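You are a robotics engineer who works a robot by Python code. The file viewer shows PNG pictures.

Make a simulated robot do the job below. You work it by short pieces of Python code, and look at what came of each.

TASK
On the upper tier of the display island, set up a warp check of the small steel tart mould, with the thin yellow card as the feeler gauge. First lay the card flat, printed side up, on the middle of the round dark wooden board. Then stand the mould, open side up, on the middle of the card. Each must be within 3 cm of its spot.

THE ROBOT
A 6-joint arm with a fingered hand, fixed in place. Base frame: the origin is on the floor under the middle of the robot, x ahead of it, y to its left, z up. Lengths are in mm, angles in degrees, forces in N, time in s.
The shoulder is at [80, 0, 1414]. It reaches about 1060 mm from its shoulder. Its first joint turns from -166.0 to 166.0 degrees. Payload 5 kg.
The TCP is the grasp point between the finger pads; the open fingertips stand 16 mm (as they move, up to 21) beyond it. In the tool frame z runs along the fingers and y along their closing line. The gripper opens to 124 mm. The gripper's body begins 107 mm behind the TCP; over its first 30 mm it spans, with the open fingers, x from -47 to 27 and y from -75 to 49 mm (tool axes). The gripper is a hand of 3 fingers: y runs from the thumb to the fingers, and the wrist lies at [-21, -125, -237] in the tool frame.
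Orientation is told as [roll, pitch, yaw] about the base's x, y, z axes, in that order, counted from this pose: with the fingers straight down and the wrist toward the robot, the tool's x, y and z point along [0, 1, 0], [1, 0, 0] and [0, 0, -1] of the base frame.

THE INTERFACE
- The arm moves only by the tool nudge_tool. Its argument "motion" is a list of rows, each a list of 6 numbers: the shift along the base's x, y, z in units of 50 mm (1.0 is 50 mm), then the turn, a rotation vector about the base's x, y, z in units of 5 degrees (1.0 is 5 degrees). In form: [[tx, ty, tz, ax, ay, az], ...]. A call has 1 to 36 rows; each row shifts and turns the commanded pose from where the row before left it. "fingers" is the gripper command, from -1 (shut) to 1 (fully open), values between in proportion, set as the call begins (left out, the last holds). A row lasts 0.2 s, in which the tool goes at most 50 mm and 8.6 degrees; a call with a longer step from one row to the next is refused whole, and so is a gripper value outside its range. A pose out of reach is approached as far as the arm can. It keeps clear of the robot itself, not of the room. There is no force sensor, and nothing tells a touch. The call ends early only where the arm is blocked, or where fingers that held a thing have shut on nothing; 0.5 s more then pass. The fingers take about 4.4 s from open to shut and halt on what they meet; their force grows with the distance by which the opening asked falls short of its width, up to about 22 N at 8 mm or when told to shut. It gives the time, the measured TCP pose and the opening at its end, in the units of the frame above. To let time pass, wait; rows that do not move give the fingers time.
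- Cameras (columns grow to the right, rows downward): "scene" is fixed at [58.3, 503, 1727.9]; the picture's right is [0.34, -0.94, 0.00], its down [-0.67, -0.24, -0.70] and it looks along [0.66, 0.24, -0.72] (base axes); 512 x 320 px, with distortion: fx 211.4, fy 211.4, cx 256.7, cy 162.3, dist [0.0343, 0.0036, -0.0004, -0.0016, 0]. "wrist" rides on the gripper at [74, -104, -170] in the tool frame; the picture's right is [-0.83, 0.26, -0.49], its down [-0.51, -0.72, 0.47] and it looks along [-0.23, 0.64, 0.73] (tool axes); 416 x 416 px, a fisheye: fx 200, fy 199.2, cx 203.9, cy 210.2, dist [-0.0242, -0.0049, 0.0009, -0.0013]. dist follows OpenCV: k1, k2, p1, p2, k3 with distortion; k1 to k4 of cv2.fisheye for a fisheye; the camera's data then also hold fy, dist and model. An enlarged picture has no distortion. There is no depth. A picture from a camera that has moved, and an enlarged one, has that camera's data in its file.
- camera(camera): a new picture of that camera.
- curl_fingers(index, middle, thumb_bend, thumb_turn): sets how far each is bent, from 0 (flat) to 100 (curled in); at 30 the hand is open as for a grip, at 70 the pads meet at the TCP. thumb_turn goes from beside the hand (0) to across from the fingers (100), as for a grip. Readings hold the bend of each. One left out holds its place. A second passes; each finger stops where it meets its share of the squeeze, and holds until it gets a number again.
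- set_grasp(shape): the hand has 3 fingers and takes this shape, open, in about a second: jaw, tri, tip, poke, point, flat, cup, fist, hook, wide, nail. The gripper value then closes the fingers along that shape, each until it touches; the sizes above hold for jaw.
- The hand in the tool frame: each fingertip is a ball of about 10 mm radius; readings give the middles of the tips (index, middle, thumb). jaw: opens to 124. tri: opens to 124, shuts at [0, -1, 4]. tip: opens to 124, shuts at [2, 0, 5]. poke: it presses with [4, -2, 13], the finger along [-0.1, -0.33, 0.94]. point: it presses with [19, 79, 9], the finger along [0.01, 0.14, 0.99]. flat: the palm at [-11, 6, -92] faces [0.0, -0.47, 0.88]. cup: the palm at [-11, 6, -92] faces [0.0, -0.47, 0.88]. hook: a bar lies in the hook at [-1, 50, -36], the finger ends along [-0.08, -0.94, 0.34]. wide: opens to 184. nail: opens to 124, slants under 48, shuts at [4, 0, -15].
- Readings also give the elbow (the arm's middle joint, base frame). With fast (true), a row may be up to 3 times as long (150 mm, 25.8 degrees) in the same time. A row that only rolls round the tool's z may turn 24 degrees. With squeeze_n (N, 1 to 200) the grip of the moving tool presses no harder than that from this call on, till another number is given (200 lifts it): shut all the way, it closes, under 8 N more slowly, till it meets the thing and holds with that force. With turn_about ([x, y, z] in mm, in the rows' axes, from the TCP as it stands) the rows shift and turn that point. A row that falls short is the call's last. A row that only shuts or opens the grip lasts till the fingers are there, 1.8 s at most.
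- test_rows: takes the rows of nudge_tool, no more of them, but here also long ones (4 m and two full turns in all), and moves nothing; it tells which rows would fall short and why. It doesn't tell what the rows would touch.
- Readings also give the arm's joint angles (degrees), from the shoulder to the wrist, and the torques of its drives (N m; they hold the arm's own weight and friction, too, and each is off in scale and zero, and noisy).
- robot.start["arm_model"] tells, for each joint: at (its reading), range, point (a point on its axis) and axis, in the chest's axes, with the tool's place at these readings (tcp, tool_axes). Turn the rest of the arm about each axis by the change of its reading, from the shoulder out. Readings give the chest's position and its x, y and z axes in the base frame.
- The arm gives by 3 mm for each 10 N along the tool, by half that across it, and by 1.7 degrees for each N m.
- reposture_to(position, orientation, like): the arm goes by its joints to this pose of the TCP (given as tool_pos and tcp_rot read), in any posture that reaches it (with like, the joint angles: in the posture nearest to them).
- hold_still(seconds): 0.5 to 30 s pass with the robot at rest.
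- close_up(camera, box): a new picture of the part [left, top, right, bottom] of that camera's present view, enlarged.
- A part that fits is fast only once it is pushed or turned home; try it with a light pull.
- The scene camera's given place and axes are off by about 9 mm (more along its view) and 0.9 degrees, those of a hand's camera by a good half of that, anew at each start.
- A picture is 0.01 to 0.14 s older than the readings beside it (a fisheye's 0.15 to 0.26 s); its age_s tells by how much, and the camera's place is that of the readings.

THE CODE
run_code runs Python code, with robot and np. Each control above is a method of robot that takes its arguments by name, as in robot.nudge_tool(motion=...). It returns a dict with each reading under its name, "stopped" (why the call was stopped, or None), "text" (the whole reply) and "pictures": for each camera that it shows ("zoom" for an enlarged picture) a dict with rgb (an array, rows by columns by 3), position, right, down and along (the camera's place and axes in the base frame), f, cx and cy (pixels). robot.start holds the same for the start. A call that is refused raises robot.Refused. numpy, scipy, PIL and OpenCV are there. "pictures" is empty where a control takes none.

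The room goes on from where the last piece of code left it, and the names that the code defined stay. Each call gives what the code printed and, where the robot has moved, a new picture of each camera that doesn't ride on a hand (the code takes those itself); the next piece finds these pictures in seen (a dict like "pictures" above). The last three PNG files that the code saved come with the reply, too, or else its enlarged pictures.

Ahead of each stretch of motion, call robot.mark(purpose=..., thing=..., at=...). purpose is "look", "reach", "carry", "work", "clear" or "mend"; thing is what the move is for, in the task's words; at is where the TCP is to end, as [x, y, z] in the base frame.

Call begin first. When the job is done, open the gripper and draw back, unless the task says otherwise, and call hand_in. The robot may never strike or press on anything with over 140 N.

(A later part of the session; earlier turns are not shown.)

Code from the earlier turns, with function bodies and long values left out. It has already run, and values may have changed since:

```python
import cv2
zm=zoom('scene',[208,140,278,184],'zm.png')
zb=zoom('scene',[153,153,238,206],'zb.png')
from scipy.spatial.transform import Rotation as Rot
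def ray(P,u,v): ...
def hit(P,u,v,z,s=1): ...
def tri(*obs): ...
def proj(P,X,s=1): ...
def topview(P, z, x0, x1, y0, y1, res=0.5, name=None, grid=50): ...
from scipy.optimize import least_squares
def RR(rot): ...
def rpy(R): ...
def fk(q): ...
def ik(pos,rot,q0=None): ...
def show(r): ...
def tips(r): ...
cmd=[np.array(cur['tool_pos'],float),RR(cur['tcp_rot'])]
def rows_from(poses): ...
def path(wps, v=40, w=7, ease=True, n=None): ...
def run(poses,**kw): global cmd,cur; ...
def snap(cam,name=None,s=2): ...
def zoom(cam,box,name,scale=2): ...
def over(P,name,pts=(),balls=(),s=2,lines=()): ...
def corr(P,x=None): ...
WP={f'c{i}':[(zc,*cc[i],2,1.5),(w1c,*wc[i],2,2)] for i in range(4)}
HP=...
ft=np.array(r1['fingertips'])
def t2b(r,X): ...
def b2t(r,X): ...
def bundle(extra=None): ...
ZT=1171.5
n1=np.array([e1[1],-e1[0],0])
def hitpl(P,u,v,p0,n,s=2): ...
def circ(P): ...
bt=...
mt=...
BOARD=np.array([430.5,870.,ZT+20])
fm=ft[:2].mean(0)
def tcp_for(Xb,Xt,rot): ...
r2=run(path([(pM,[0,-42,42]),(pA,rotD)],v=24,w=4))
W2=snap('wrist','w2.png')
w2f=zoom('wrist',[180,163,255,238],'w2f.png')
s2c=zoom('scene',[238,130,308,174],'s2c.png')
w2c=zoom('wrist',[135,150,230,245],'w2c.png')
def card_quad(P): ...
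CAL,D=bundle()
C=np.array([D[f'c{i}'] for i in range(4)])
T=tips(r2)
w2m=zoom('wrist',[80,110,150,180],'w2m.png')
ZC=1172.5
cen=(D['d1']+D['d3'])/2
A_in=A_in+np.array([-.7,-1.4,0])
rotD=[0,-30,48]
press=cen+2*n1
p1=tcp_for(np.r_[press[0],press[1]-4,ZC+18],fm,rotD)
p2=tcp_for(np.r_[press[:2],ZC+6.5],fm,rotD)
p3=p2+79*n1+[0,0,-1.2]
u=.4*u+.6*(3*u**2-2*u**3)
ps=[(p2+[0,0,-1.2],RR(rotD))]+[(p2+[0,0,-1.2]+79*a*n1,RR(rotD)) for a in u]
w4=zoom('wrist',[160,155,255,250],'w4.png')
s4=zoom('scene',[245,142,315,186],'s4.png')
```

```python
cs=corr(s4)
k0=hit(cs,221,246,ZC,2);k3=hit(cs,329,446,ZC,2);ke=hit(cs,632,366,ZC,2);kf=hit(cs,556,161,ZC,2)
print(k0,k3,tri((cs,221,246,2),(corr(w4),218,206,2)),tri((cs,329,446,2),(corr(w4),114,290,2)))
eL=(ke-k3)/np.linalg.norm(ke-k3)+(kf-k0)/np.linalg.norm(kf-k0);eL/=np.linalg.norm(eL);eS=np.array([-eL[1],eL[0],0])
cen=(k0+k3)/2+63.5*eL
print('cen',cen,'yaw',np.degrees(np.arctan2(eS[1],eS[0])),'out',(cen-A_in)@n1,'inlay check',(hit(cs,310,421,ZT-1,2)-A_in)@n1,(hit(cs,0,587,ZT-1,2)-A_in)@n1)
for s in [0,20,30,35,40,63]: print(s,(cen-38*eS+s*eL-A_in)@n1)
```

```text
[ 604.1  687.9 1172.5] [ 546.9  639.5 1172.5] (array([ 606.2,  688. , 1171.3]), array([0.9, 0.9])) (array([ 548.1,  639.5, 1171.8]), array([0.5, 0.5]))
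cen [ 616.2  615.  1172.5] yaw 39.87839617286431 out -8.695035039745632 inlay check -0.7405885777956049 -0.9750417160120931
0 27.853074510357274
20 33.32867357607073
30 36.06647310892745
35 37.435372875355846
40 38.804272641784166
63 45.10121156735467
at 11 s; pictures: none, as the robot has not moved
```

```python
p4=p3+4*n1
cen2=cen+4*n1
rotP=[0,-60,44]
th=cen2-32*eS+32*eL;th[2]=ZC-10.5
pP=tcp_for(th,[0,-11.6,4],rotP);print('pinch tcp',pP,'thumb out',(th-A_in)@n1)
robot.mark(purpose='work',thing='thin yellow card',at=p4.round().tolist())
r5=run([(p3+2.5*n1,RR(rotD)),(p4,RR(rotD)),(p4+[0,0,4],RR(rotD)),(p4+[0,0,12],RR(rotD))])
s5=zoom('scene',[245,142,315,186],'s5.png')
pPre=pP+4*n1
ps=path([(pPre,rotP)],n=14)
for i,(p_,R) in enumerate(ps):
    y=max(27,71.6-14.1*(.2*(i+1)+.25));zz=4+5*np.sin(np.pi*(71.6-y)/61)
    X=p_+np.array([[-3,y,zz],[0,-y,zz]])@R.T
    print(p_,'out',(X-A_in)@n1,'dz',X[:,2]-ZC)
print(robot.test_rows(motion=rows_from(ps))['text'],ik(pP,rotP))
```

```text
pinch tcp [ 611.6  568.2 1174. ] thumb out 34.843278876008895
stopped None
t 12.4
tool_pos [565.0, 561.5, 1157.6]
tcp_rot [-0.1, -30.2, 48.0]
opening 122.8
bend [31.0, 31.0, 30.0, 97.0]
fingertips [[9.0, 68.7, 3.9], [-15.0, 69.5, 4.9], [0.2, -71.6, 2.1]]
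joint angles [-47.3, 27.9, 0.0, 107.8, 0.6, -68.6, -0.5]
joint torques [-2.21, 23.25, 0.79, 7.79, -0.09, 2.25, -0.44]
tips base [[599.4, 613.1, 1188.8], [618.0, 597.9, 1188.3], [524.2, 516.4, 1119.8]]
[ 566.   562.6 1158.6] out [  5.1 115.2] dz [ 15.2 -52.6]
[ 568.6  562.7 1159.5] out [  6.5 109.7] dz [ 15.7 -52.2]
[ 571.6  562.9 1160.6] out [  7.7 103.8] dz [ 16.6 -51.7]
[ 575.   563.1 1161.8] out [ 8.7 97.6] dz [ 17.8 -51. ]
[ 578.8  563.3 1163.2] out [ 9.6 91.1] dz [ 19.1 -49.9]
[ 582.7  563.5 1164.6] out [10.4 84.5] dz [ 20.3 -48.6]
[ 586.7  563.7 1166. ] out [11.1 77.9] dz [ 21.5 -46.8]
[ 590.7  563.9 1167.4] out [11.7 71.6] dz [ 22.6 -44.7]
[ 594.7  564.1 1168.8] out [12.4 65.5] dz [ 23.4 -42.3]
[ 598.4  564.3 1170.1] out [13.  59.9] dz [ 23.9 -39.5]
[ 601.8  564.5 1171.4] out [13.7 54.8] dz [ 24.1 -36.6]
[ 604.8  564.7 1172.4] out [14.5 50.4] dz [ 23.9 -33.5]
[ 607.4  564.8 1173.4] out [15.3 46.7] dz [ 23.3 -30.4]
[ 609.3  564.9 1174. ] out [16.4 43.8] dz [ 22.3 -27.2]
every row is in reach
fingertips at the last pose, as now bent (base frame): [[630.0, 597.0, 1232.0], [648.0, 581.0, 1232.0], [584.0, 540.0, 1111.0]] (array([-46. ,  18.8,   0. , 101.4,  -5.1, -23.3,   4.4]), 0.0)
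at 12 s; pictures: scene, s5.png
```

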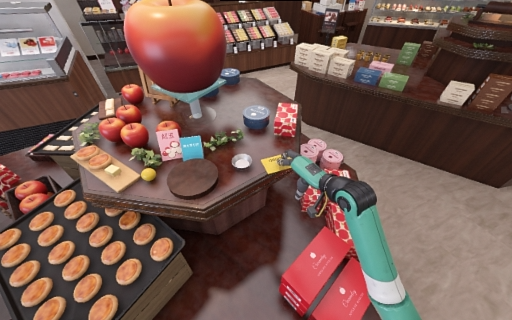

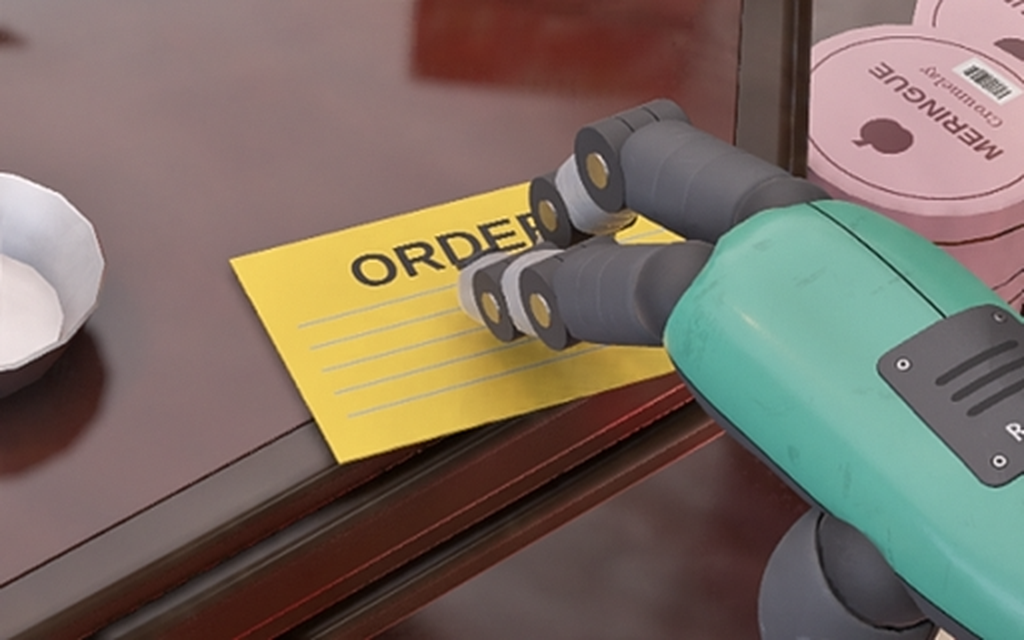

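```python
cs=corr(s5)
k0=hit(cs,229,261,ZC,2);k3=hit(cs,339,462,ZC,2);ke=hit(cs,676,371,ZC,2);kf=hit(cs,530,183,ZC,2)
eL=(ke-k3)/np.linalg.norm(ke-k3)+(kf-k0)/np.linalg.norm(kf-k0);eL/=np.linalg.norm(eL);eS=np.array([-eL[1],eL[0],0])
cen2=(k0+k3)/2+63.5*eL+[.8,0,0]
print('cen',cen2,'yaw',np.degrees(np.arctan2(eS[1],eS[0])),'out',(cen2-A_in)@n1)
th=cen2-32*eS+27*eL;th[2]=ZC-10.5
pP=tcp_for(th,[0,-11.6,4],rotP);print('pinch tcp',pP,'thumb out',(th-A_in)@n1)
robot.mark(purpose='reach',thing='thin yellow card',at=pP.round().tolist())
r6=run(path([(pP+2*n1,rotP)],n=14),fingers=-0.45)
w6=zoom('wrist',[140,190,235,285],'w6.png');s6=zoom('scene',[252,145,322,189],'s6.png');W6=snap('wrist','W6.png')
```

```text
cen [ 612.9  611.3 1172.5] yaw 40.16855846940431 out -3.800528706060869
pinch tcp [ 607.5  571.7 1174. ] thumb out 34.28125295362239
stopped None
t 15.6
tool_pos [606.3, 570.1, 1173.4]
tcp_rot [-0.1, -60.3, 44.0]
opening 35.0
bend [59.0, 59.0, 58.0, 100.0]
fingertips [[8.4, 27.6, 4.2], [-16.1, 27.1, 4.7], [-0.8, -28.2, 3.0]]
joint angles [-46.5, 18.5, 0.0, 101.8, -6.2, -23.3, 5.4]
joint torques [-3.64, 21.12, 1.21, 10.1, -0.37, 2.36, -0.47]
tips base [[612.9, 588.2, 1195.3], [630.1, 570.7, 1194.6], [598.7, 561.6, 1147.4]]
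at 16 s; pictures: scene, w6.png, s6.png, W6.png
```

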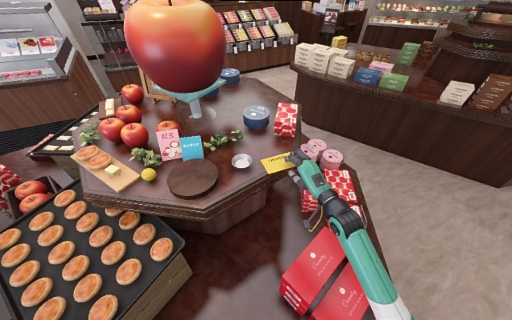

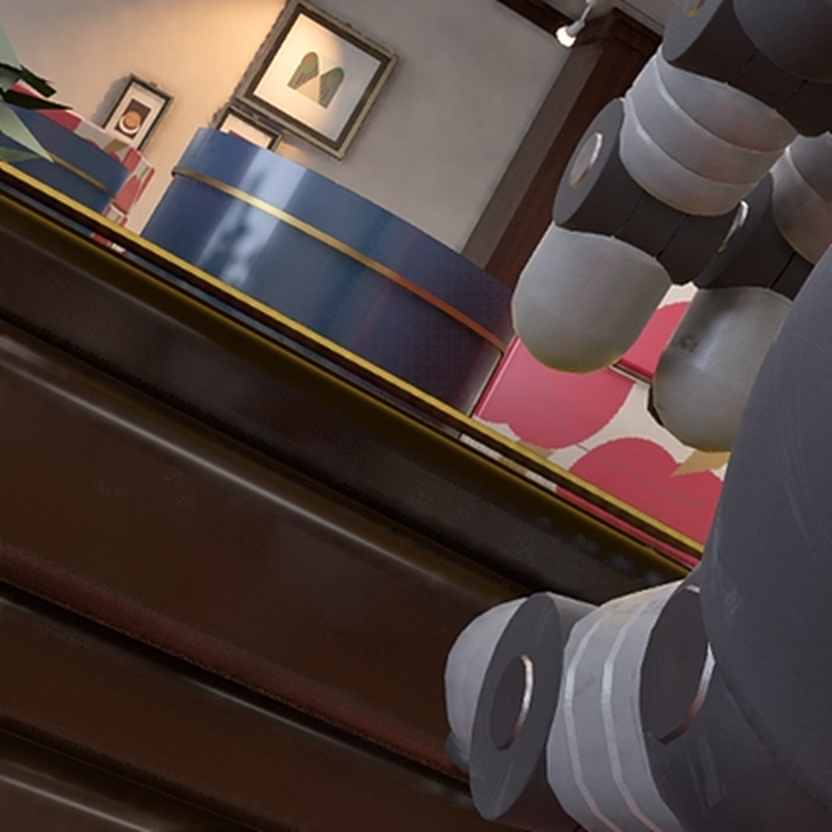

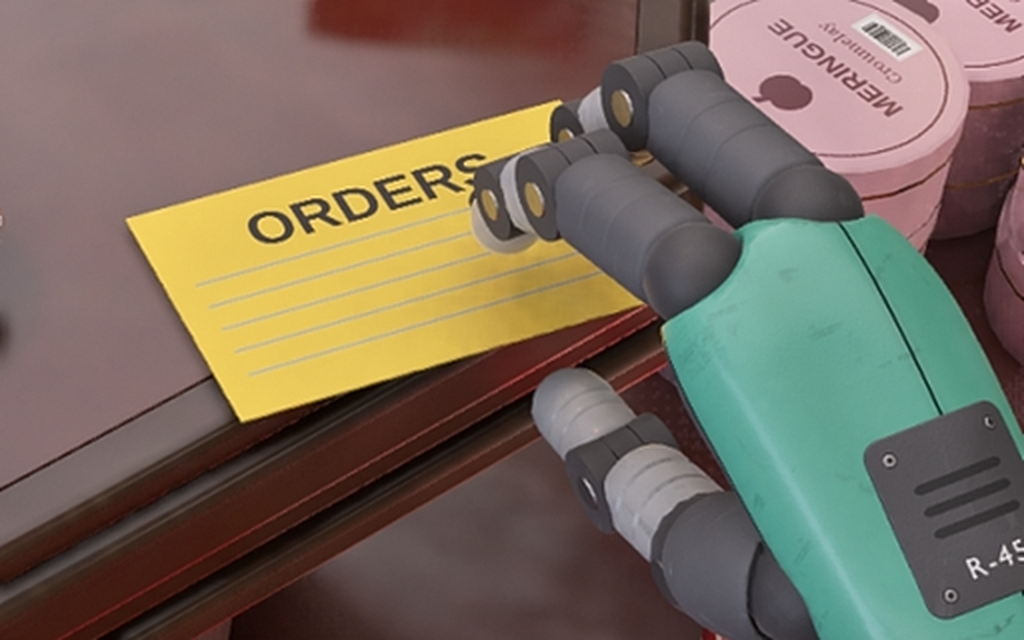

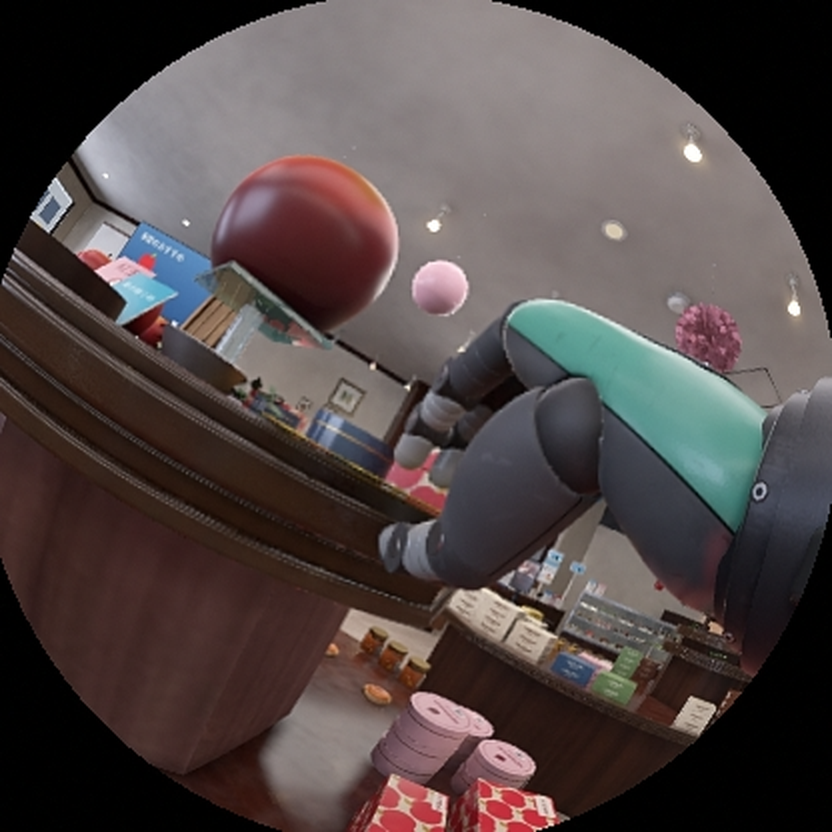

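```python
cs=corr(s6);cw=corr(w6)
T=tips(r6);print(proj(cs,T,2),proj(cw,T,2))
X,e=tri((cs,588,491,2),(cw,514,703,2));print('thumb IP pin',b2t(r6,X),e)
X,e=tri((cs,488,205,2),(cw,586,160,2));print('index DIP pin',b2t(r6,X),e)
pG=pP+1.0*eS+[0,0,.5]
robot.mark(purpose='reach',thing='thin yellow card',at=pG.round().tolist())
r7=run([(pG,RR(rotP))]*8,fingers=-1,squeeze_n=8)
w7=zoom('wrist',[140,190,235,285],'w7.png');s7=zoom('scene',[252,145,322,189],'s7.png')
```

```text
[[508.5 209.8]
 [592.9 183.9]
 [576.7 405.8]] [[588.4 304.9]
 [725.8 390.3]
 [541.6 702.4]]
thumb IP pin [ 12.5 -40.  -21.5] [0.4 0.4]
index DIP pin [ 21.4  36.2 -12.2] [0.1 0.1]
stopped None
t 17.4
tool_pos [608.5, 572.4, 1176.1]
tcp_rot [0.0, -60.2, 44.2]
opening 1.8
bend [70.0, 70.0, 68.0, 100.0]
fingertips [[8.9, 7.5, 5.0], [-15.3, 9.1, 5.4], [0.0, -13.3, 3.1]]
joint angles [-46.5, 19.0, 0.0, 101.3, -6.1, -23.2, 5.3]
joint torques [-2.83, 18.99, 0.78, 7.78, -0.18, 1.65, -0.57]
tips base [[608.1, 584.4, 1180.1], [625.8, 567.9, 1181.3], [605.7, 569.7, 1163.0]]
at 17 s; pictures: scene, w7.png, s7.png
```

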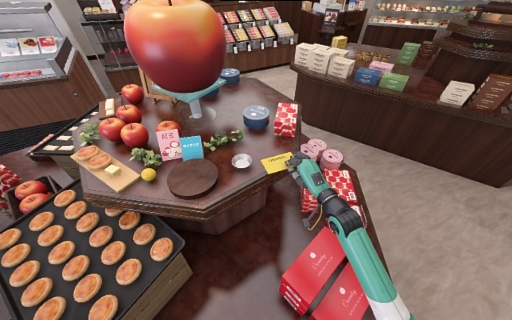

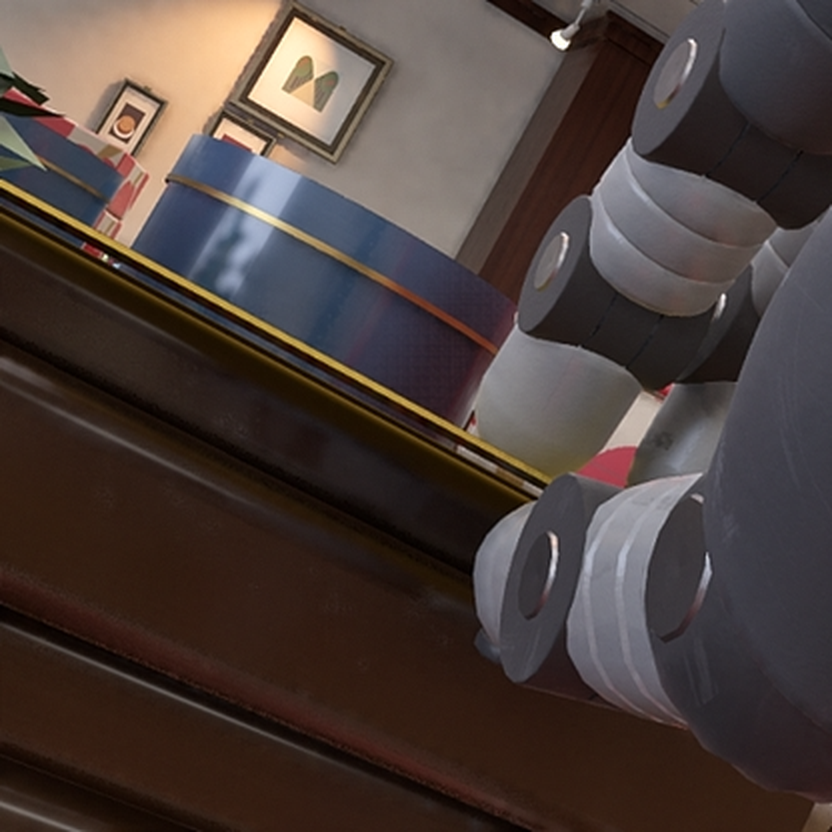

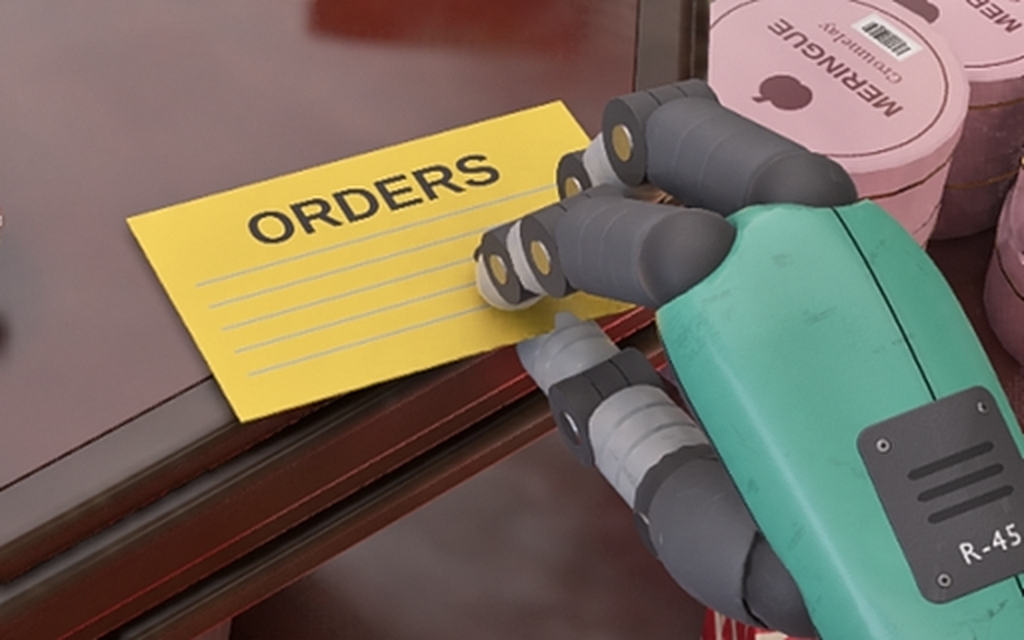

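```python
pL=pG+12*eS+[0,0,68]
robot.mark(purpose='carry',thing='thin yellow card',at=pL.round().tolist())
ps=[(pG+f*eS+[0,0,h],RR(rotP)) for f,h in [(0,3),(.5,9),(2,16),(4.5,24),(8,33),(10,44),(11,57),(12,68)]]
r8=run(ps)
w8=zoom('wrist',[110,180,240,310],'w8.png');s8=zoom('scene',[252,128,332,178],'s8.png')
```

```text
stopped None
t 19.4
tool_pos [618.3, 579.2, 1241.3]
tcp_rot [-0.1, -60.0, 44.1]
opening 0.4
bend [71.0, 70.0, 68.0, 100.0]
fingertips [[8.5, 5.9, 3.9], [-15.8, 7.3, 5.3], [0.3, -12.0, 3.4]]
joint angles [-46.3, 24.8, 0.0, 104.1, -4.3, -31.9, 3.3]
joint torques [-2.55, 22.63, 0.94, 8.72, -0.18, 2.45, -0.58]
tips base [[616.9, 589.7, 1244.5], [635.2, 573.6, 1245.0], [615.9, 577.3, 1229.2]]
at 19 s; pictures: scene, w8.png, s8.png
```

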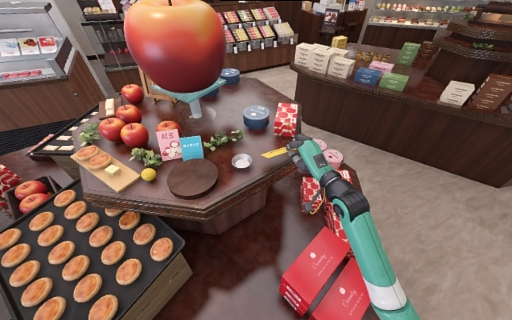

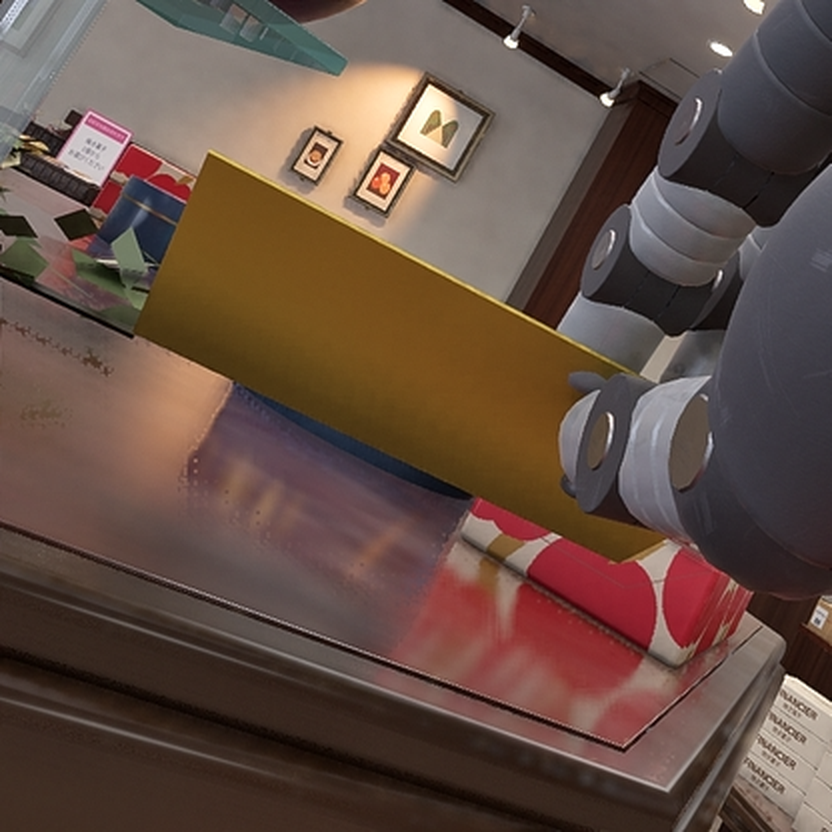

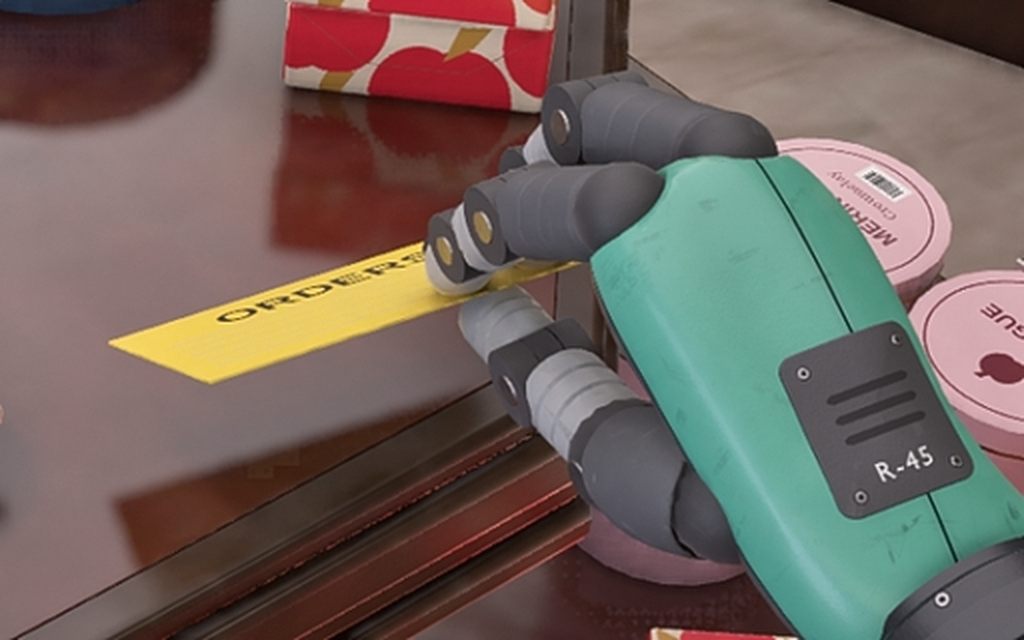

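```python
cs=corr(s8);cw=corr(w8)
CL=np.array([[-63.5,38,0],[63.5,38,0],[63.5,-38,0],[-63.5,-38,0]])
def fitcard(obs,x0):
    def f(x):
        X=x[:3]+CL@Rot.from_rotvec(x[3:]).as_matrix().T
        return np.concatenate([proj(P,X[i],2)[0]-uv for P,i,uv in obs])
    s=least_squares(f,x0,x_scale=[1,1,1,.01,.01,.01]);x=s.x
    print('res',s.fun);return x[:3]+CL@Rot.from_rotvec(x[3:]).as_matrix().T,x
x0=np.r_[620,620,1225,Rot.from_euler('xz',[-25,-50],degrees=True).as_rotvec()]
K8,x8=fitcard([(cs,0,(107,343)),(cs,3,(211,382)),(cw,0,(133,333)),(cw,3,(208,151)),(cw,1,(619,563))],x0)
print(K8,K8.mean(0));Kt=np.array([b2t(r8,k) for k in K8]);print(Kt)
Rc=Rot.from_rotvec(x8[3:]).as_matrix();print('tips in card frame',(tips(r8)-x8[:3])@Rc, 'normal',Rc[:,2].round(2).tolist())
print('inlay corner',hit(cw,624,748,1170,2),A_in)
print('IP',b2t(r8,tri((cs,509,385,2),(cw,601,441,2))[0]),'MCP',b2t(r8,tri((cs,579,482,2),(cw,691,442,2))[0]))
```

```text
res [ 4.8 -3.9  1.9 -2.1 -4.5 -0.5 -1.6  0.3  0.2  0. ]
[[ 597.2  683.1 1202.9]
 [ 685.2  591.6 1206. ]
 [ 638.2  547.8 1246.5]
 [ 550.2  639.3 1243.4]] [ 617.7  615.4 1224.7]
[[ 89.5  -4.7  68.5]
 [-37.5  -2.3  66.8]
 [-36.4   0.7  -9.1]
 [ 90.6  -1.7  -7.4]]
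tips in card frame [[ 18.5 -25.8   6.5]
 [ 42.8 -24.1   7.5]
 [ 26.4 -25.5 -11.5]] normal [0.37, 0.38, 0.85]
inlay corner [ 691.7  572.2 1170. ] [ 672.5  566.2 1171.5]
IP [ 13.9 -22.8 -22.5] MCP [ 19.6 -39.  -63.3]
at 19 s; pictures: none, as the robot has not moved
```

```python
czb=corr(zb)
for h in [18,20,22]: print(h,circ([hit(czb,*uv,ZT+h,2) for uv in bt]))
BOARD[:2]=circ([hit(czb,*uv,ZT+20,2) for uv in bt])[0]
rotB=[0,-63,65];fwd=np.array([np.cos(np.radians(65)),np.sin(np.radians(65)),0])
far_t=(Kt[0]+Kt[1])/2
pB=tcp_for(BOARD+36*fwd+[0,0,10],far_t,rotB);print(pB)
mid=(cmd[0]+pB)/2+[0,0,22]
ps=path([(mid,[0,-62,54.5]),(pB,rotB)],v=28,w=4)
print(robot.test_rows(motion=rows_from(ps))['text'])
robot.mark(purpose='carry',thing='thin yellow card',at=pB.round().tolist())
r9=run(ps)
import time;time.sleep(.4)
s9=zoom('scene',[153,150,238,203],'s9.png');w9=zoom('wrist',[100,180,240,320],'w9.png');W9=snap('wrist','W9.png')
```

```text
18 (array([432.7, 868.5]), np.float64(84.53333950732075))
20 (array([431.3, 867.1]), np.float64(84.22110476164825))
22 (array([429.9, 865.8]), np.float64(83.9088700159819))
[ 445.2  835.6 1235.3]
every row is in reach
fingertips at the last pose, as now bent (base frame): [[440.0, 845.0, 1238.0], [463.0, 835.0, 1239.0], [444.0, 832.0, 1223.0]]
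stopped None
t 22.7
tool_pos [445.8, 835.1, 1234.8]
tcp_rot [-0.4, -63.1, 65.4]
opening 1.8
bend [71.0, 71.0, 68.0, 100.0]
fingertips [[8.5, 5.9, 3.9], [-14.6, 7.7, 2.8], [0.3, -12.0, 3.4]]
joint angles [-65.0, 39.1, 0.0, 75.2, 0.4, -14.3, -0.6]
joint torques [-3.05, 28.03, 0.81, 9.65, -0.24, 2.34, -0.46]
tips base [[440.7, 844.3, 1238.3], [461.5, 834.4, 1240.4], [444.6, 833.0, 1222.6]]
at 23 s; pictures: scene, s9.png, w9.png, W9.png
```

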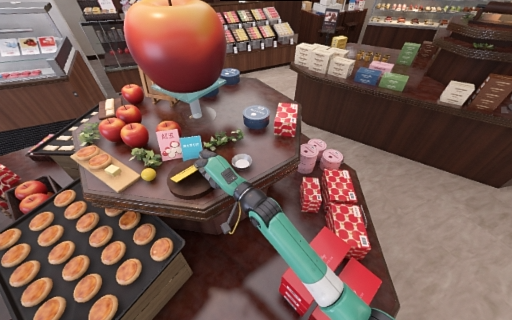

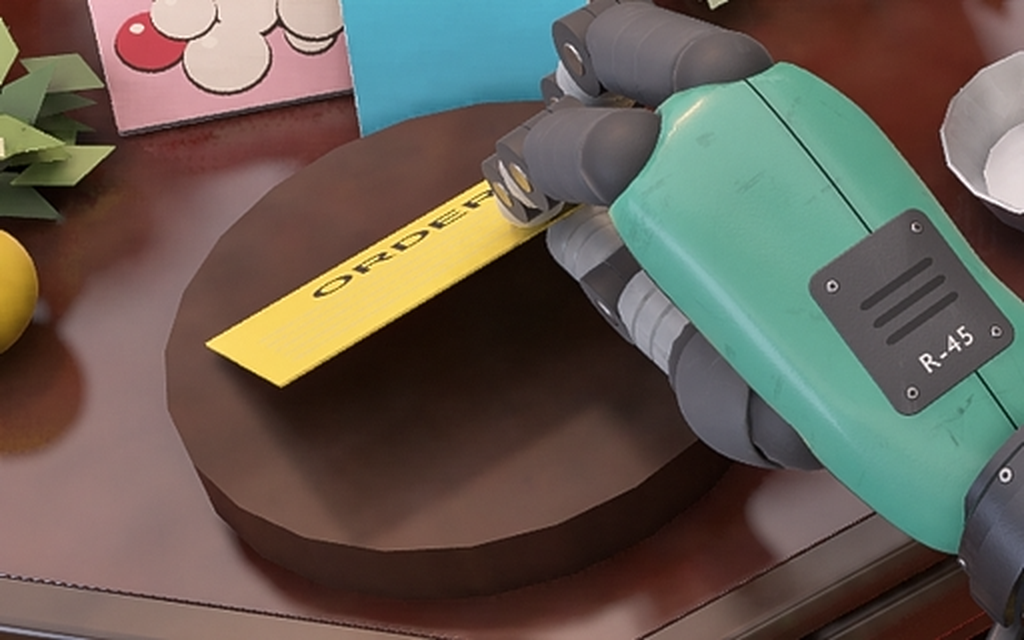

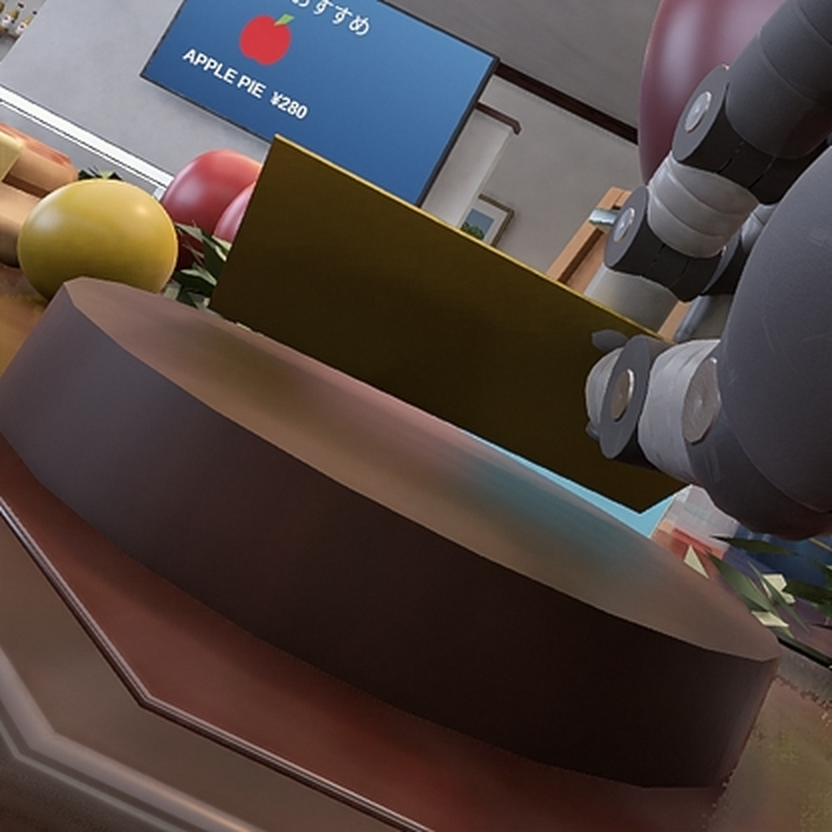

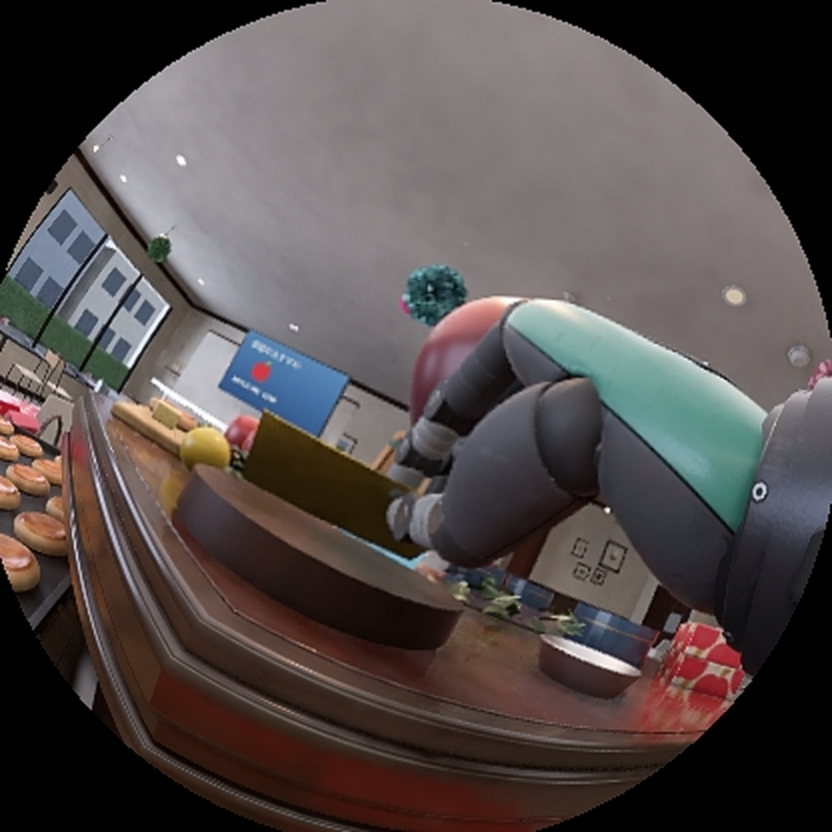

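```python
cs=corr(s9);cw=corr(w9)
x0=np.r_[431,870,1220,Rot.from_euler('xz',[-29,-25],degrees=True).as_rotvec()]
K9,x9=fitcard([(cs,0,(205,343)),(cs,3,(281,386)),(cw,0,(208,307)),(cw,3,(276,133)),(cw,1,(641,512))],x0)
print(K9,K9.mean(0));print(np.array([b2t(r9,k) for k in K9]))
wb=[(63,283),(85,277),(125,283),(80,311),(160,373),(280,448),(440,540),(600,610),(700,648),(765,661),(780,652),(768,628),(735,598),(660,546),(560,487),(400,403)]
def fitcirc(obs,x0):
    t=np.linspace(0,2*np.pi,1500)
    def f(x):
        c=np.c_[x[0]+x[3]*np.cos(t),x[1]+x[3]*np.sin(t),np.full(len(t),x[2])];res=[]
        for P,uvs in obs:
            pc=proj(P,c,2).astype(np.float32)
            res+=[cv2.pointPolygonTest(pc,(float(u),float(v)),True) for u,v in uvs]
        return np.array(res)
    s=least_squares(f,x0,diff_step=[2e-4,1e-4,1e-4,1e-3]);print('rms',np.sqrt((s.fun**2).mean()));return s.x
bc=fitcirc([(czb,bt),(cw,wb)],np.r_[BOARD,85]);print(bc)
print(tri((czb,599,624,2),(cw,141,702,2)))
w9m=zoom('wrist',[260,298,330,368],'w9m.png')
```

```text
res [-2.4  0.6 -0.7 -0.  -2.8 -0.9  1.7  1.6  3.6  0.8]
[[ 390.   927.1 1197. ]
 [ 504.2  871.6 1200.3]
 [ 474.8  813.5 1239.5]
 [ 360.7  869.  1236.2]] [ 432.4  870.3 1218.2]
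[[ 89.5  -6.4  70.4]
 [-37.4  -4.8  67.2]
 [-35.5   0.8  -8.6]
 [ 91.5  -0.8  -5.4]]
rms 3.289755037239253
[ 428.8  865.3 1194.9   83.4]
(array([ 348.5,  784. , 1175. ]), array([0.7, 0.7]))
at 23 s; pictures: w9m.png
```

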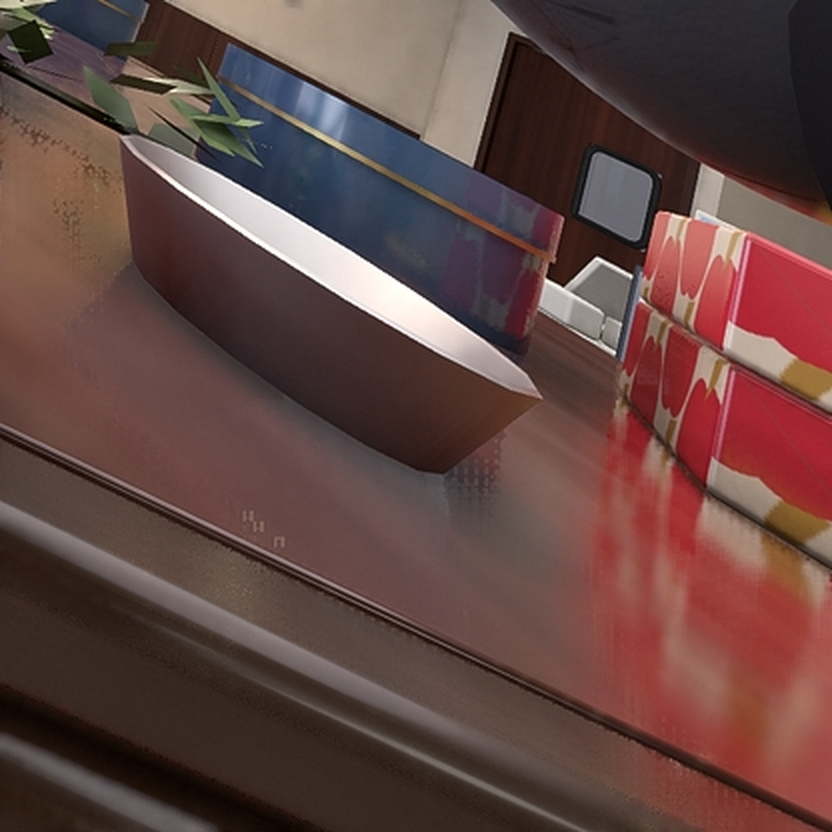

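```python
BOARD=np.array([429.5,866,1194.])
left=np.array([-fwd[1],fwd[0],0])
pS=pB-3*fwd+1.5*left+[0,0,-7]
robot.mark(purpose='carry',thing='thin yellow card',at=pS.round().tolist())
r10=run([(pB+(pS-pB)*np.array([a,a,b]),RR(rotB)) for a,b in [(.6,.35),(.9,.75),(1,1)]])
th0=pS+RR(rotB)@np.array([0,-12,3.4])
ps=[]
for i in range(1,15):
    t=.2*i
    pit=np.interp(t,[0,.4,2.2,2.8],[-63,-61,-28,-22])
    y=min(30.5,11+14.1*(t+.1))
    X=th0-fwd*np.interp(t,[0,.6,1.2,2,2.8],[0,2,6,17,33]);X[2]=BOARD[2]+np.interp(t,[0,.6,1.4],[th0[2]-BOARD[2],17.5,15])
    rot=[0,pit,65];ps.append((tcp_for(X,[0,-y,3.2],rot),RR(rot)))
print(np.array([p_ for p_,_ in ps]))
robot.mark(purpose='clear',thing='thin yellow card',at=ps[-1][0].round().tolist())
r11=run(ps,fingers=-0.355)
time.sleep(.4)
s11=zoom('scene',[153,150,238,203],'s11.png');w11=zoom('wrist',[110,180,250,320],'w11.png')
```

```text
stopped None
t 23.5
tool_pos [442.7, 833.5, 1229.3]
tcp_rot [-0.3, -63.1, 65.4]
opening 1.8
bend [70.0, 71.0, 68.0, 100.0]
fingertips [[8.5, 5.9, 3.9], [-14.6, 7.7, 2.8], [0.3, -12.0, 3.4]]
joint angles [-65.1, 38.2, 0.0, 75.8, 0.2, -13.9, -0.4]
joint torques [-2.45, 28.28, 0.69, 9.28, -0.07, 2.52, -0.45]
tips base [[437.6, 842.7, 1232.8], [458.4, 832.8, 1234.9], [441.4, 831.4, 1217.1]]
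[[ 443.1  834.6 1229.5]
 [ 443.5  835.5 1230.4]
 [ 444.4  837.3 1230.8]
 [ 445.   838.7 1231.9]
 [ 445.8  840.3 1232.6]
 [ 446.6  842.1 1233.1]
 [ 446.5  841.7 1232. ]
 [ 445.9  840.5 1230.7]
 [ 445.3  839.3 1229.2]
 [ 444.7  837.9 1227.7]
 [ 443.5  835.3 1226.1]
 [ 442.   832.2 1225.2]
 [ 440.6  829.1 1224.3]
 [ 439.1  825.9 1223.4]]
stopped None
t 26.8
tool_pos [439.9, 825.7, 1223.0]
tcp_rot [0.2, -22.2, 65.0]
opening 37.5
bend [57.0, 57.0, 58.0, 100.0]
fingertips [[8.4, 29.1, 5.2], [-14.9, 29.4, 5.0], [0.5, -31.4, 4.6]]
joint angles [-65.0, 56.8, 0.0, 67.7, 0.2, -65.3, 0.0]
joint torques [-3.1, 32.41, 0.42, 8.98, -0.21, 2.16, -0.41]
tips base [[444.5, 855.4, 1229.2], [465.7, 845.8, 1229.4], [427.9, 801.1, 1206.9]]
at 27 s; pictures: scene, s11.png, w11.png
```

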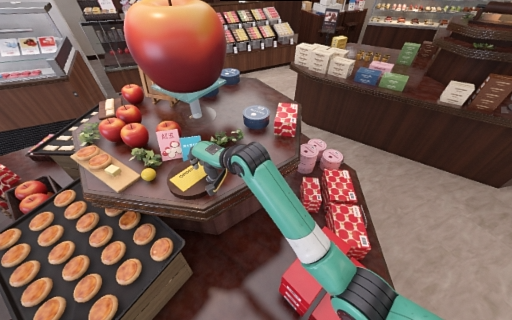

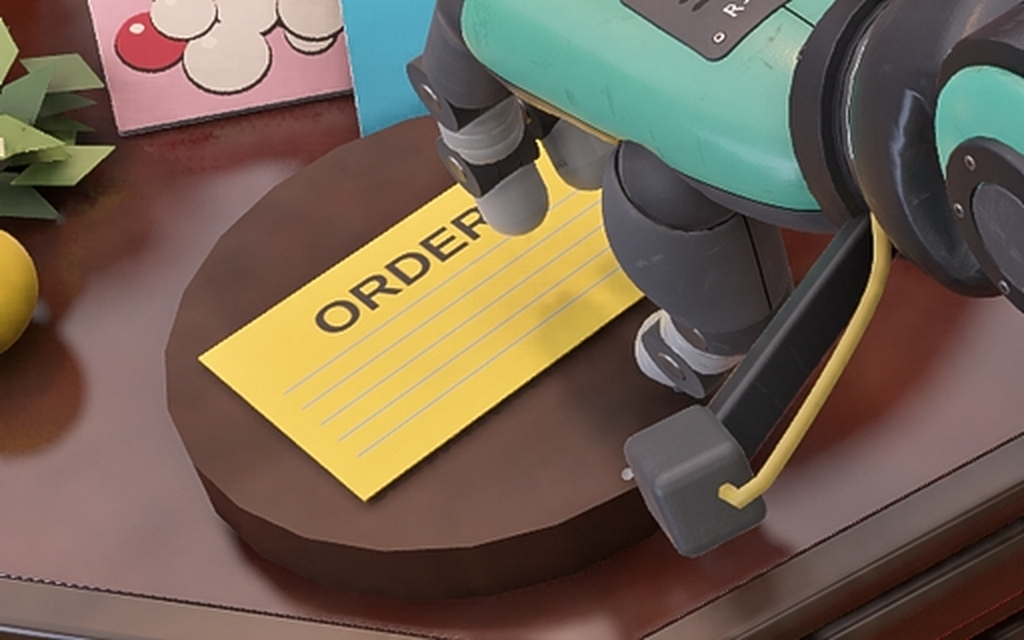

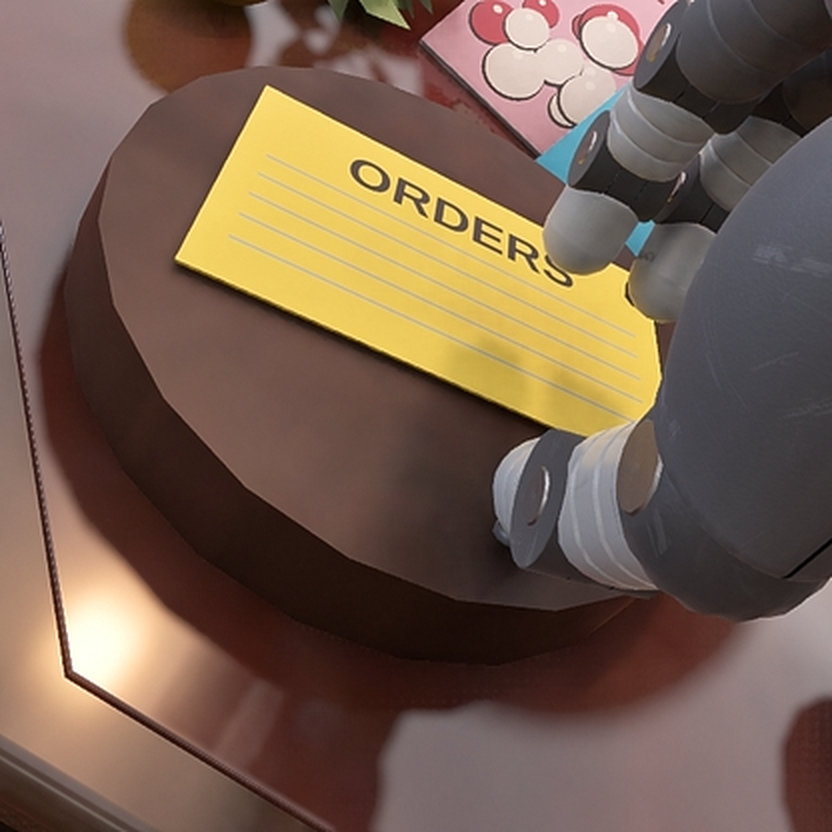

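```python
cs=corr(s11);cw=corr(w11)
a=tri((cs,198,359,2),(cw,268,85,2));b=tri((cs,365,499,2),(cw,175,260,2));print(a,b,tri((czb,599,624,2),(cw,68,675,2)))
zc_=(a[0][2]+b[0][2])/2
k0=hit(cs,198,359,zc_,2);k3=hit(cs,365,499,zc_,2);ke=hit(cs,643,295,zc_,2);kf=hit(cs,457,183,zc_,2)
e=(ke-k3)/np.linalg.norm(ke-k3)+(kf-k0)/np.linalg.norm(kf-k0);e/=np.linalg.norm(e);CARD=(k0+k3)/2+63*e;print('card',CARD,'board',BOARD)
wm=[(120,138),(133,134),(186,148),(280,196),(400,274),(490,346),(530,378),(542,399),(490,388),(420,354),(300,279),(180,191),(135,155)]
mc=fitcirc([(corr(zm),mt),(corr(w9m),wm)],np.r_[555,742,1192,38]);print('rim',mc)
print('base',fitcirc([(corr(w9m),[(133,263),(145,282),(210,340),(340,433),(415,469),(444,473)]),(corr(w2m),[(260,458),(300,493),(400,557),(520,626),(600,663),(632,671)]),(corr(zm),[(450,429),(495,434),(540,427)])],np.r_[555,742,1172,27]))
for pos,rot in [([554,740,1191],[0,-4,57]),([430,866,1214],[0,-6,68]),([430,866,1214],[0,-7,68]),([430,866,1214],[0,-8,68]),([430,866,1240],[0,-9,68]),([430,866,1214],[0,-6,60]),([430,866,1214],[4,-6,56]),([428,862,1214],[0,-7,60])]:
    print(pos,rot,*ik(np.array(pos),rot,r11['joint angles']))
s11m=zoom('scene',[208,140,278,184],'s11m.png')
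```

```text
(array([ 385.8,  924.6, 1198. ]), array([1.2, 1.2])) (array([ 359.8,  854.1, 1199.4]), array([0.9, 0.9])) (array([ 354.5,  790.3, 1164.9]), array([1.2, 1.2]))
card [ 430.8  867.1 1198.7] board [ 429.5  866.  1194. ]
rms 5.187769089493914
rim [ 552.9  740.6 1193.2   37.8]
rms 8.301951489638915
base [ 558.   743.1 1169.7   28.6]
[554, 740, 1191] [0, -4, 57] [-55.8  65.8   0.   52.4   0.8 -77.2  -1.1] 0.0
[430, 866, 1214] [0, -6, 68] [-66.4  83.2   0.   18.1   1.3 -58.3  -1.8] 0.0
[430, 866, 1214] [0, -7, 68] [-66.4  79.9   0.   24.8   1.3 -60.7  -1.8] 0.0
[430, 866, 1214] [0, -8, 68] [-66.4  77.7   0.   29.1   1.3 -61.7  -1.7] 0.0
[430, 866, 1240] [0, -9, 68] [-66.4  78.2   0.   31.6   1.3 -63.8  -1.7] 0.0
[430, 866, 1214] [0, -6, 60] [-68.   81.5   0.   21.7  -6.2 -60.6   8.9] 0.0
[430, 866, 1214] [4, -6, 56] [-67.5  79.4   0.   25.8  -5.3 -62.4  13.3] 0.0
[428, 862, 1214] [0, -7, 60] [-68.   76.9   0.   31.2  -6.2 -64.5   8.4] 0.0
at 27 s; pictures: s11m.png
```

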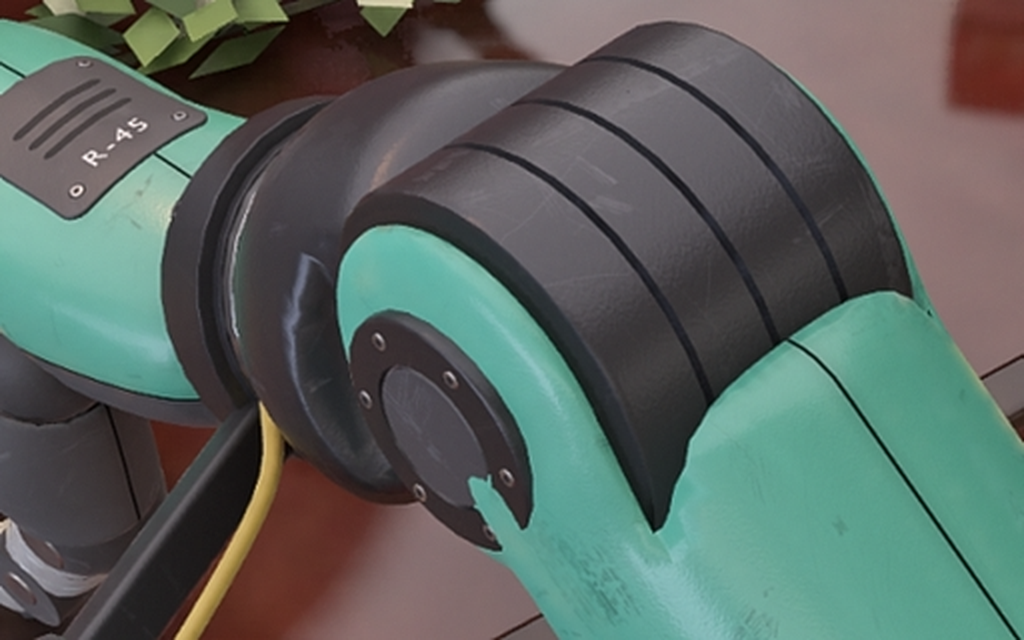

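```python
MOULD=np.array([554,741.3,1171.5]);rotM=[0,-2.5,54]
pMg=tcp_for([MOULD[0],MOULD[1],1186.7],[-2,0,4],rotM);print(pMg)
pUp=pMg+[0,0,32]
ps=path([(cmd[0]+[8,-4,22],[0,-18,64]),(pMg+[-22,17,52],[0,-5,56]),(pUp,rotM)],n=12)
print(np.array([p_ for p_,_ in ps]));print(robot.test_rows(motion=rows_from(ps))['text'])
robot.mark(purpose='reach',thing='small steel tart mould',at=pMg.round().tolist())
r12=run(ps,fingers=0.68)
time.sleep(.4)
W12=snap('wrist','W12.png');w12=zoom('wrist',[130,195,270,335],'w12.png');s12=zoom('scene',[160,135,280,210],'s12.png')
```

```text
[ 552.3  742.3 1190.7]
[[ 441.4  825.  1233.5]
 [ 445.3  822.9 1244.2]
 [ 451.7  819.2 1245.4]
 [ 461.8  812.3 1245.3]
 [ 474.9  802.5 1245.1]
 [ 490.1  790.8 1244.7]
 [ 505.6  778.6 1244.1]
 [ 519.7  767.5 1243.4]
 [ 531.2  758.6 1242.6]
 [ 540.2  751.7 1237.1]
 [ 547.2  746.3 1229. ]
 [ 552.3  742.3 1222.7]]
every row is in reach
fingertips at the last pose, as now bent (base frame): [[562.0, 771.0, 1219.0], [582.0, 756.0, 1219.0], [534.0, 717.0, 1217.0]]
stopped None
t 29.6
tool_pos [552.0, 742.5, 1222.5]
tcp_rot [0.3, -2.4, 53.9]
opening 106.3
bend [37.0, 37.0, 35.0, 98.0]
fingertips [[8.6, 61.1, 5.1], [-14.7, 61.4, 5.0], [-0.1, -62.9, 3.8]]
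joint angles [-56.4, 70.1, 0.0, 49.3, -1.4, -79.9, 2.4]
joint torques [-2.67, 34.15, 1.23, 9.59, -0.38, 1.48, -0.45]
tips base [[581.1, 797.1, 1220.0], [600.1, 783.6, 1220.0], [515.1, 691.8, 1216.1]]
at 30 s; pictures: scene, W12.png, w12.png, s12.png
```

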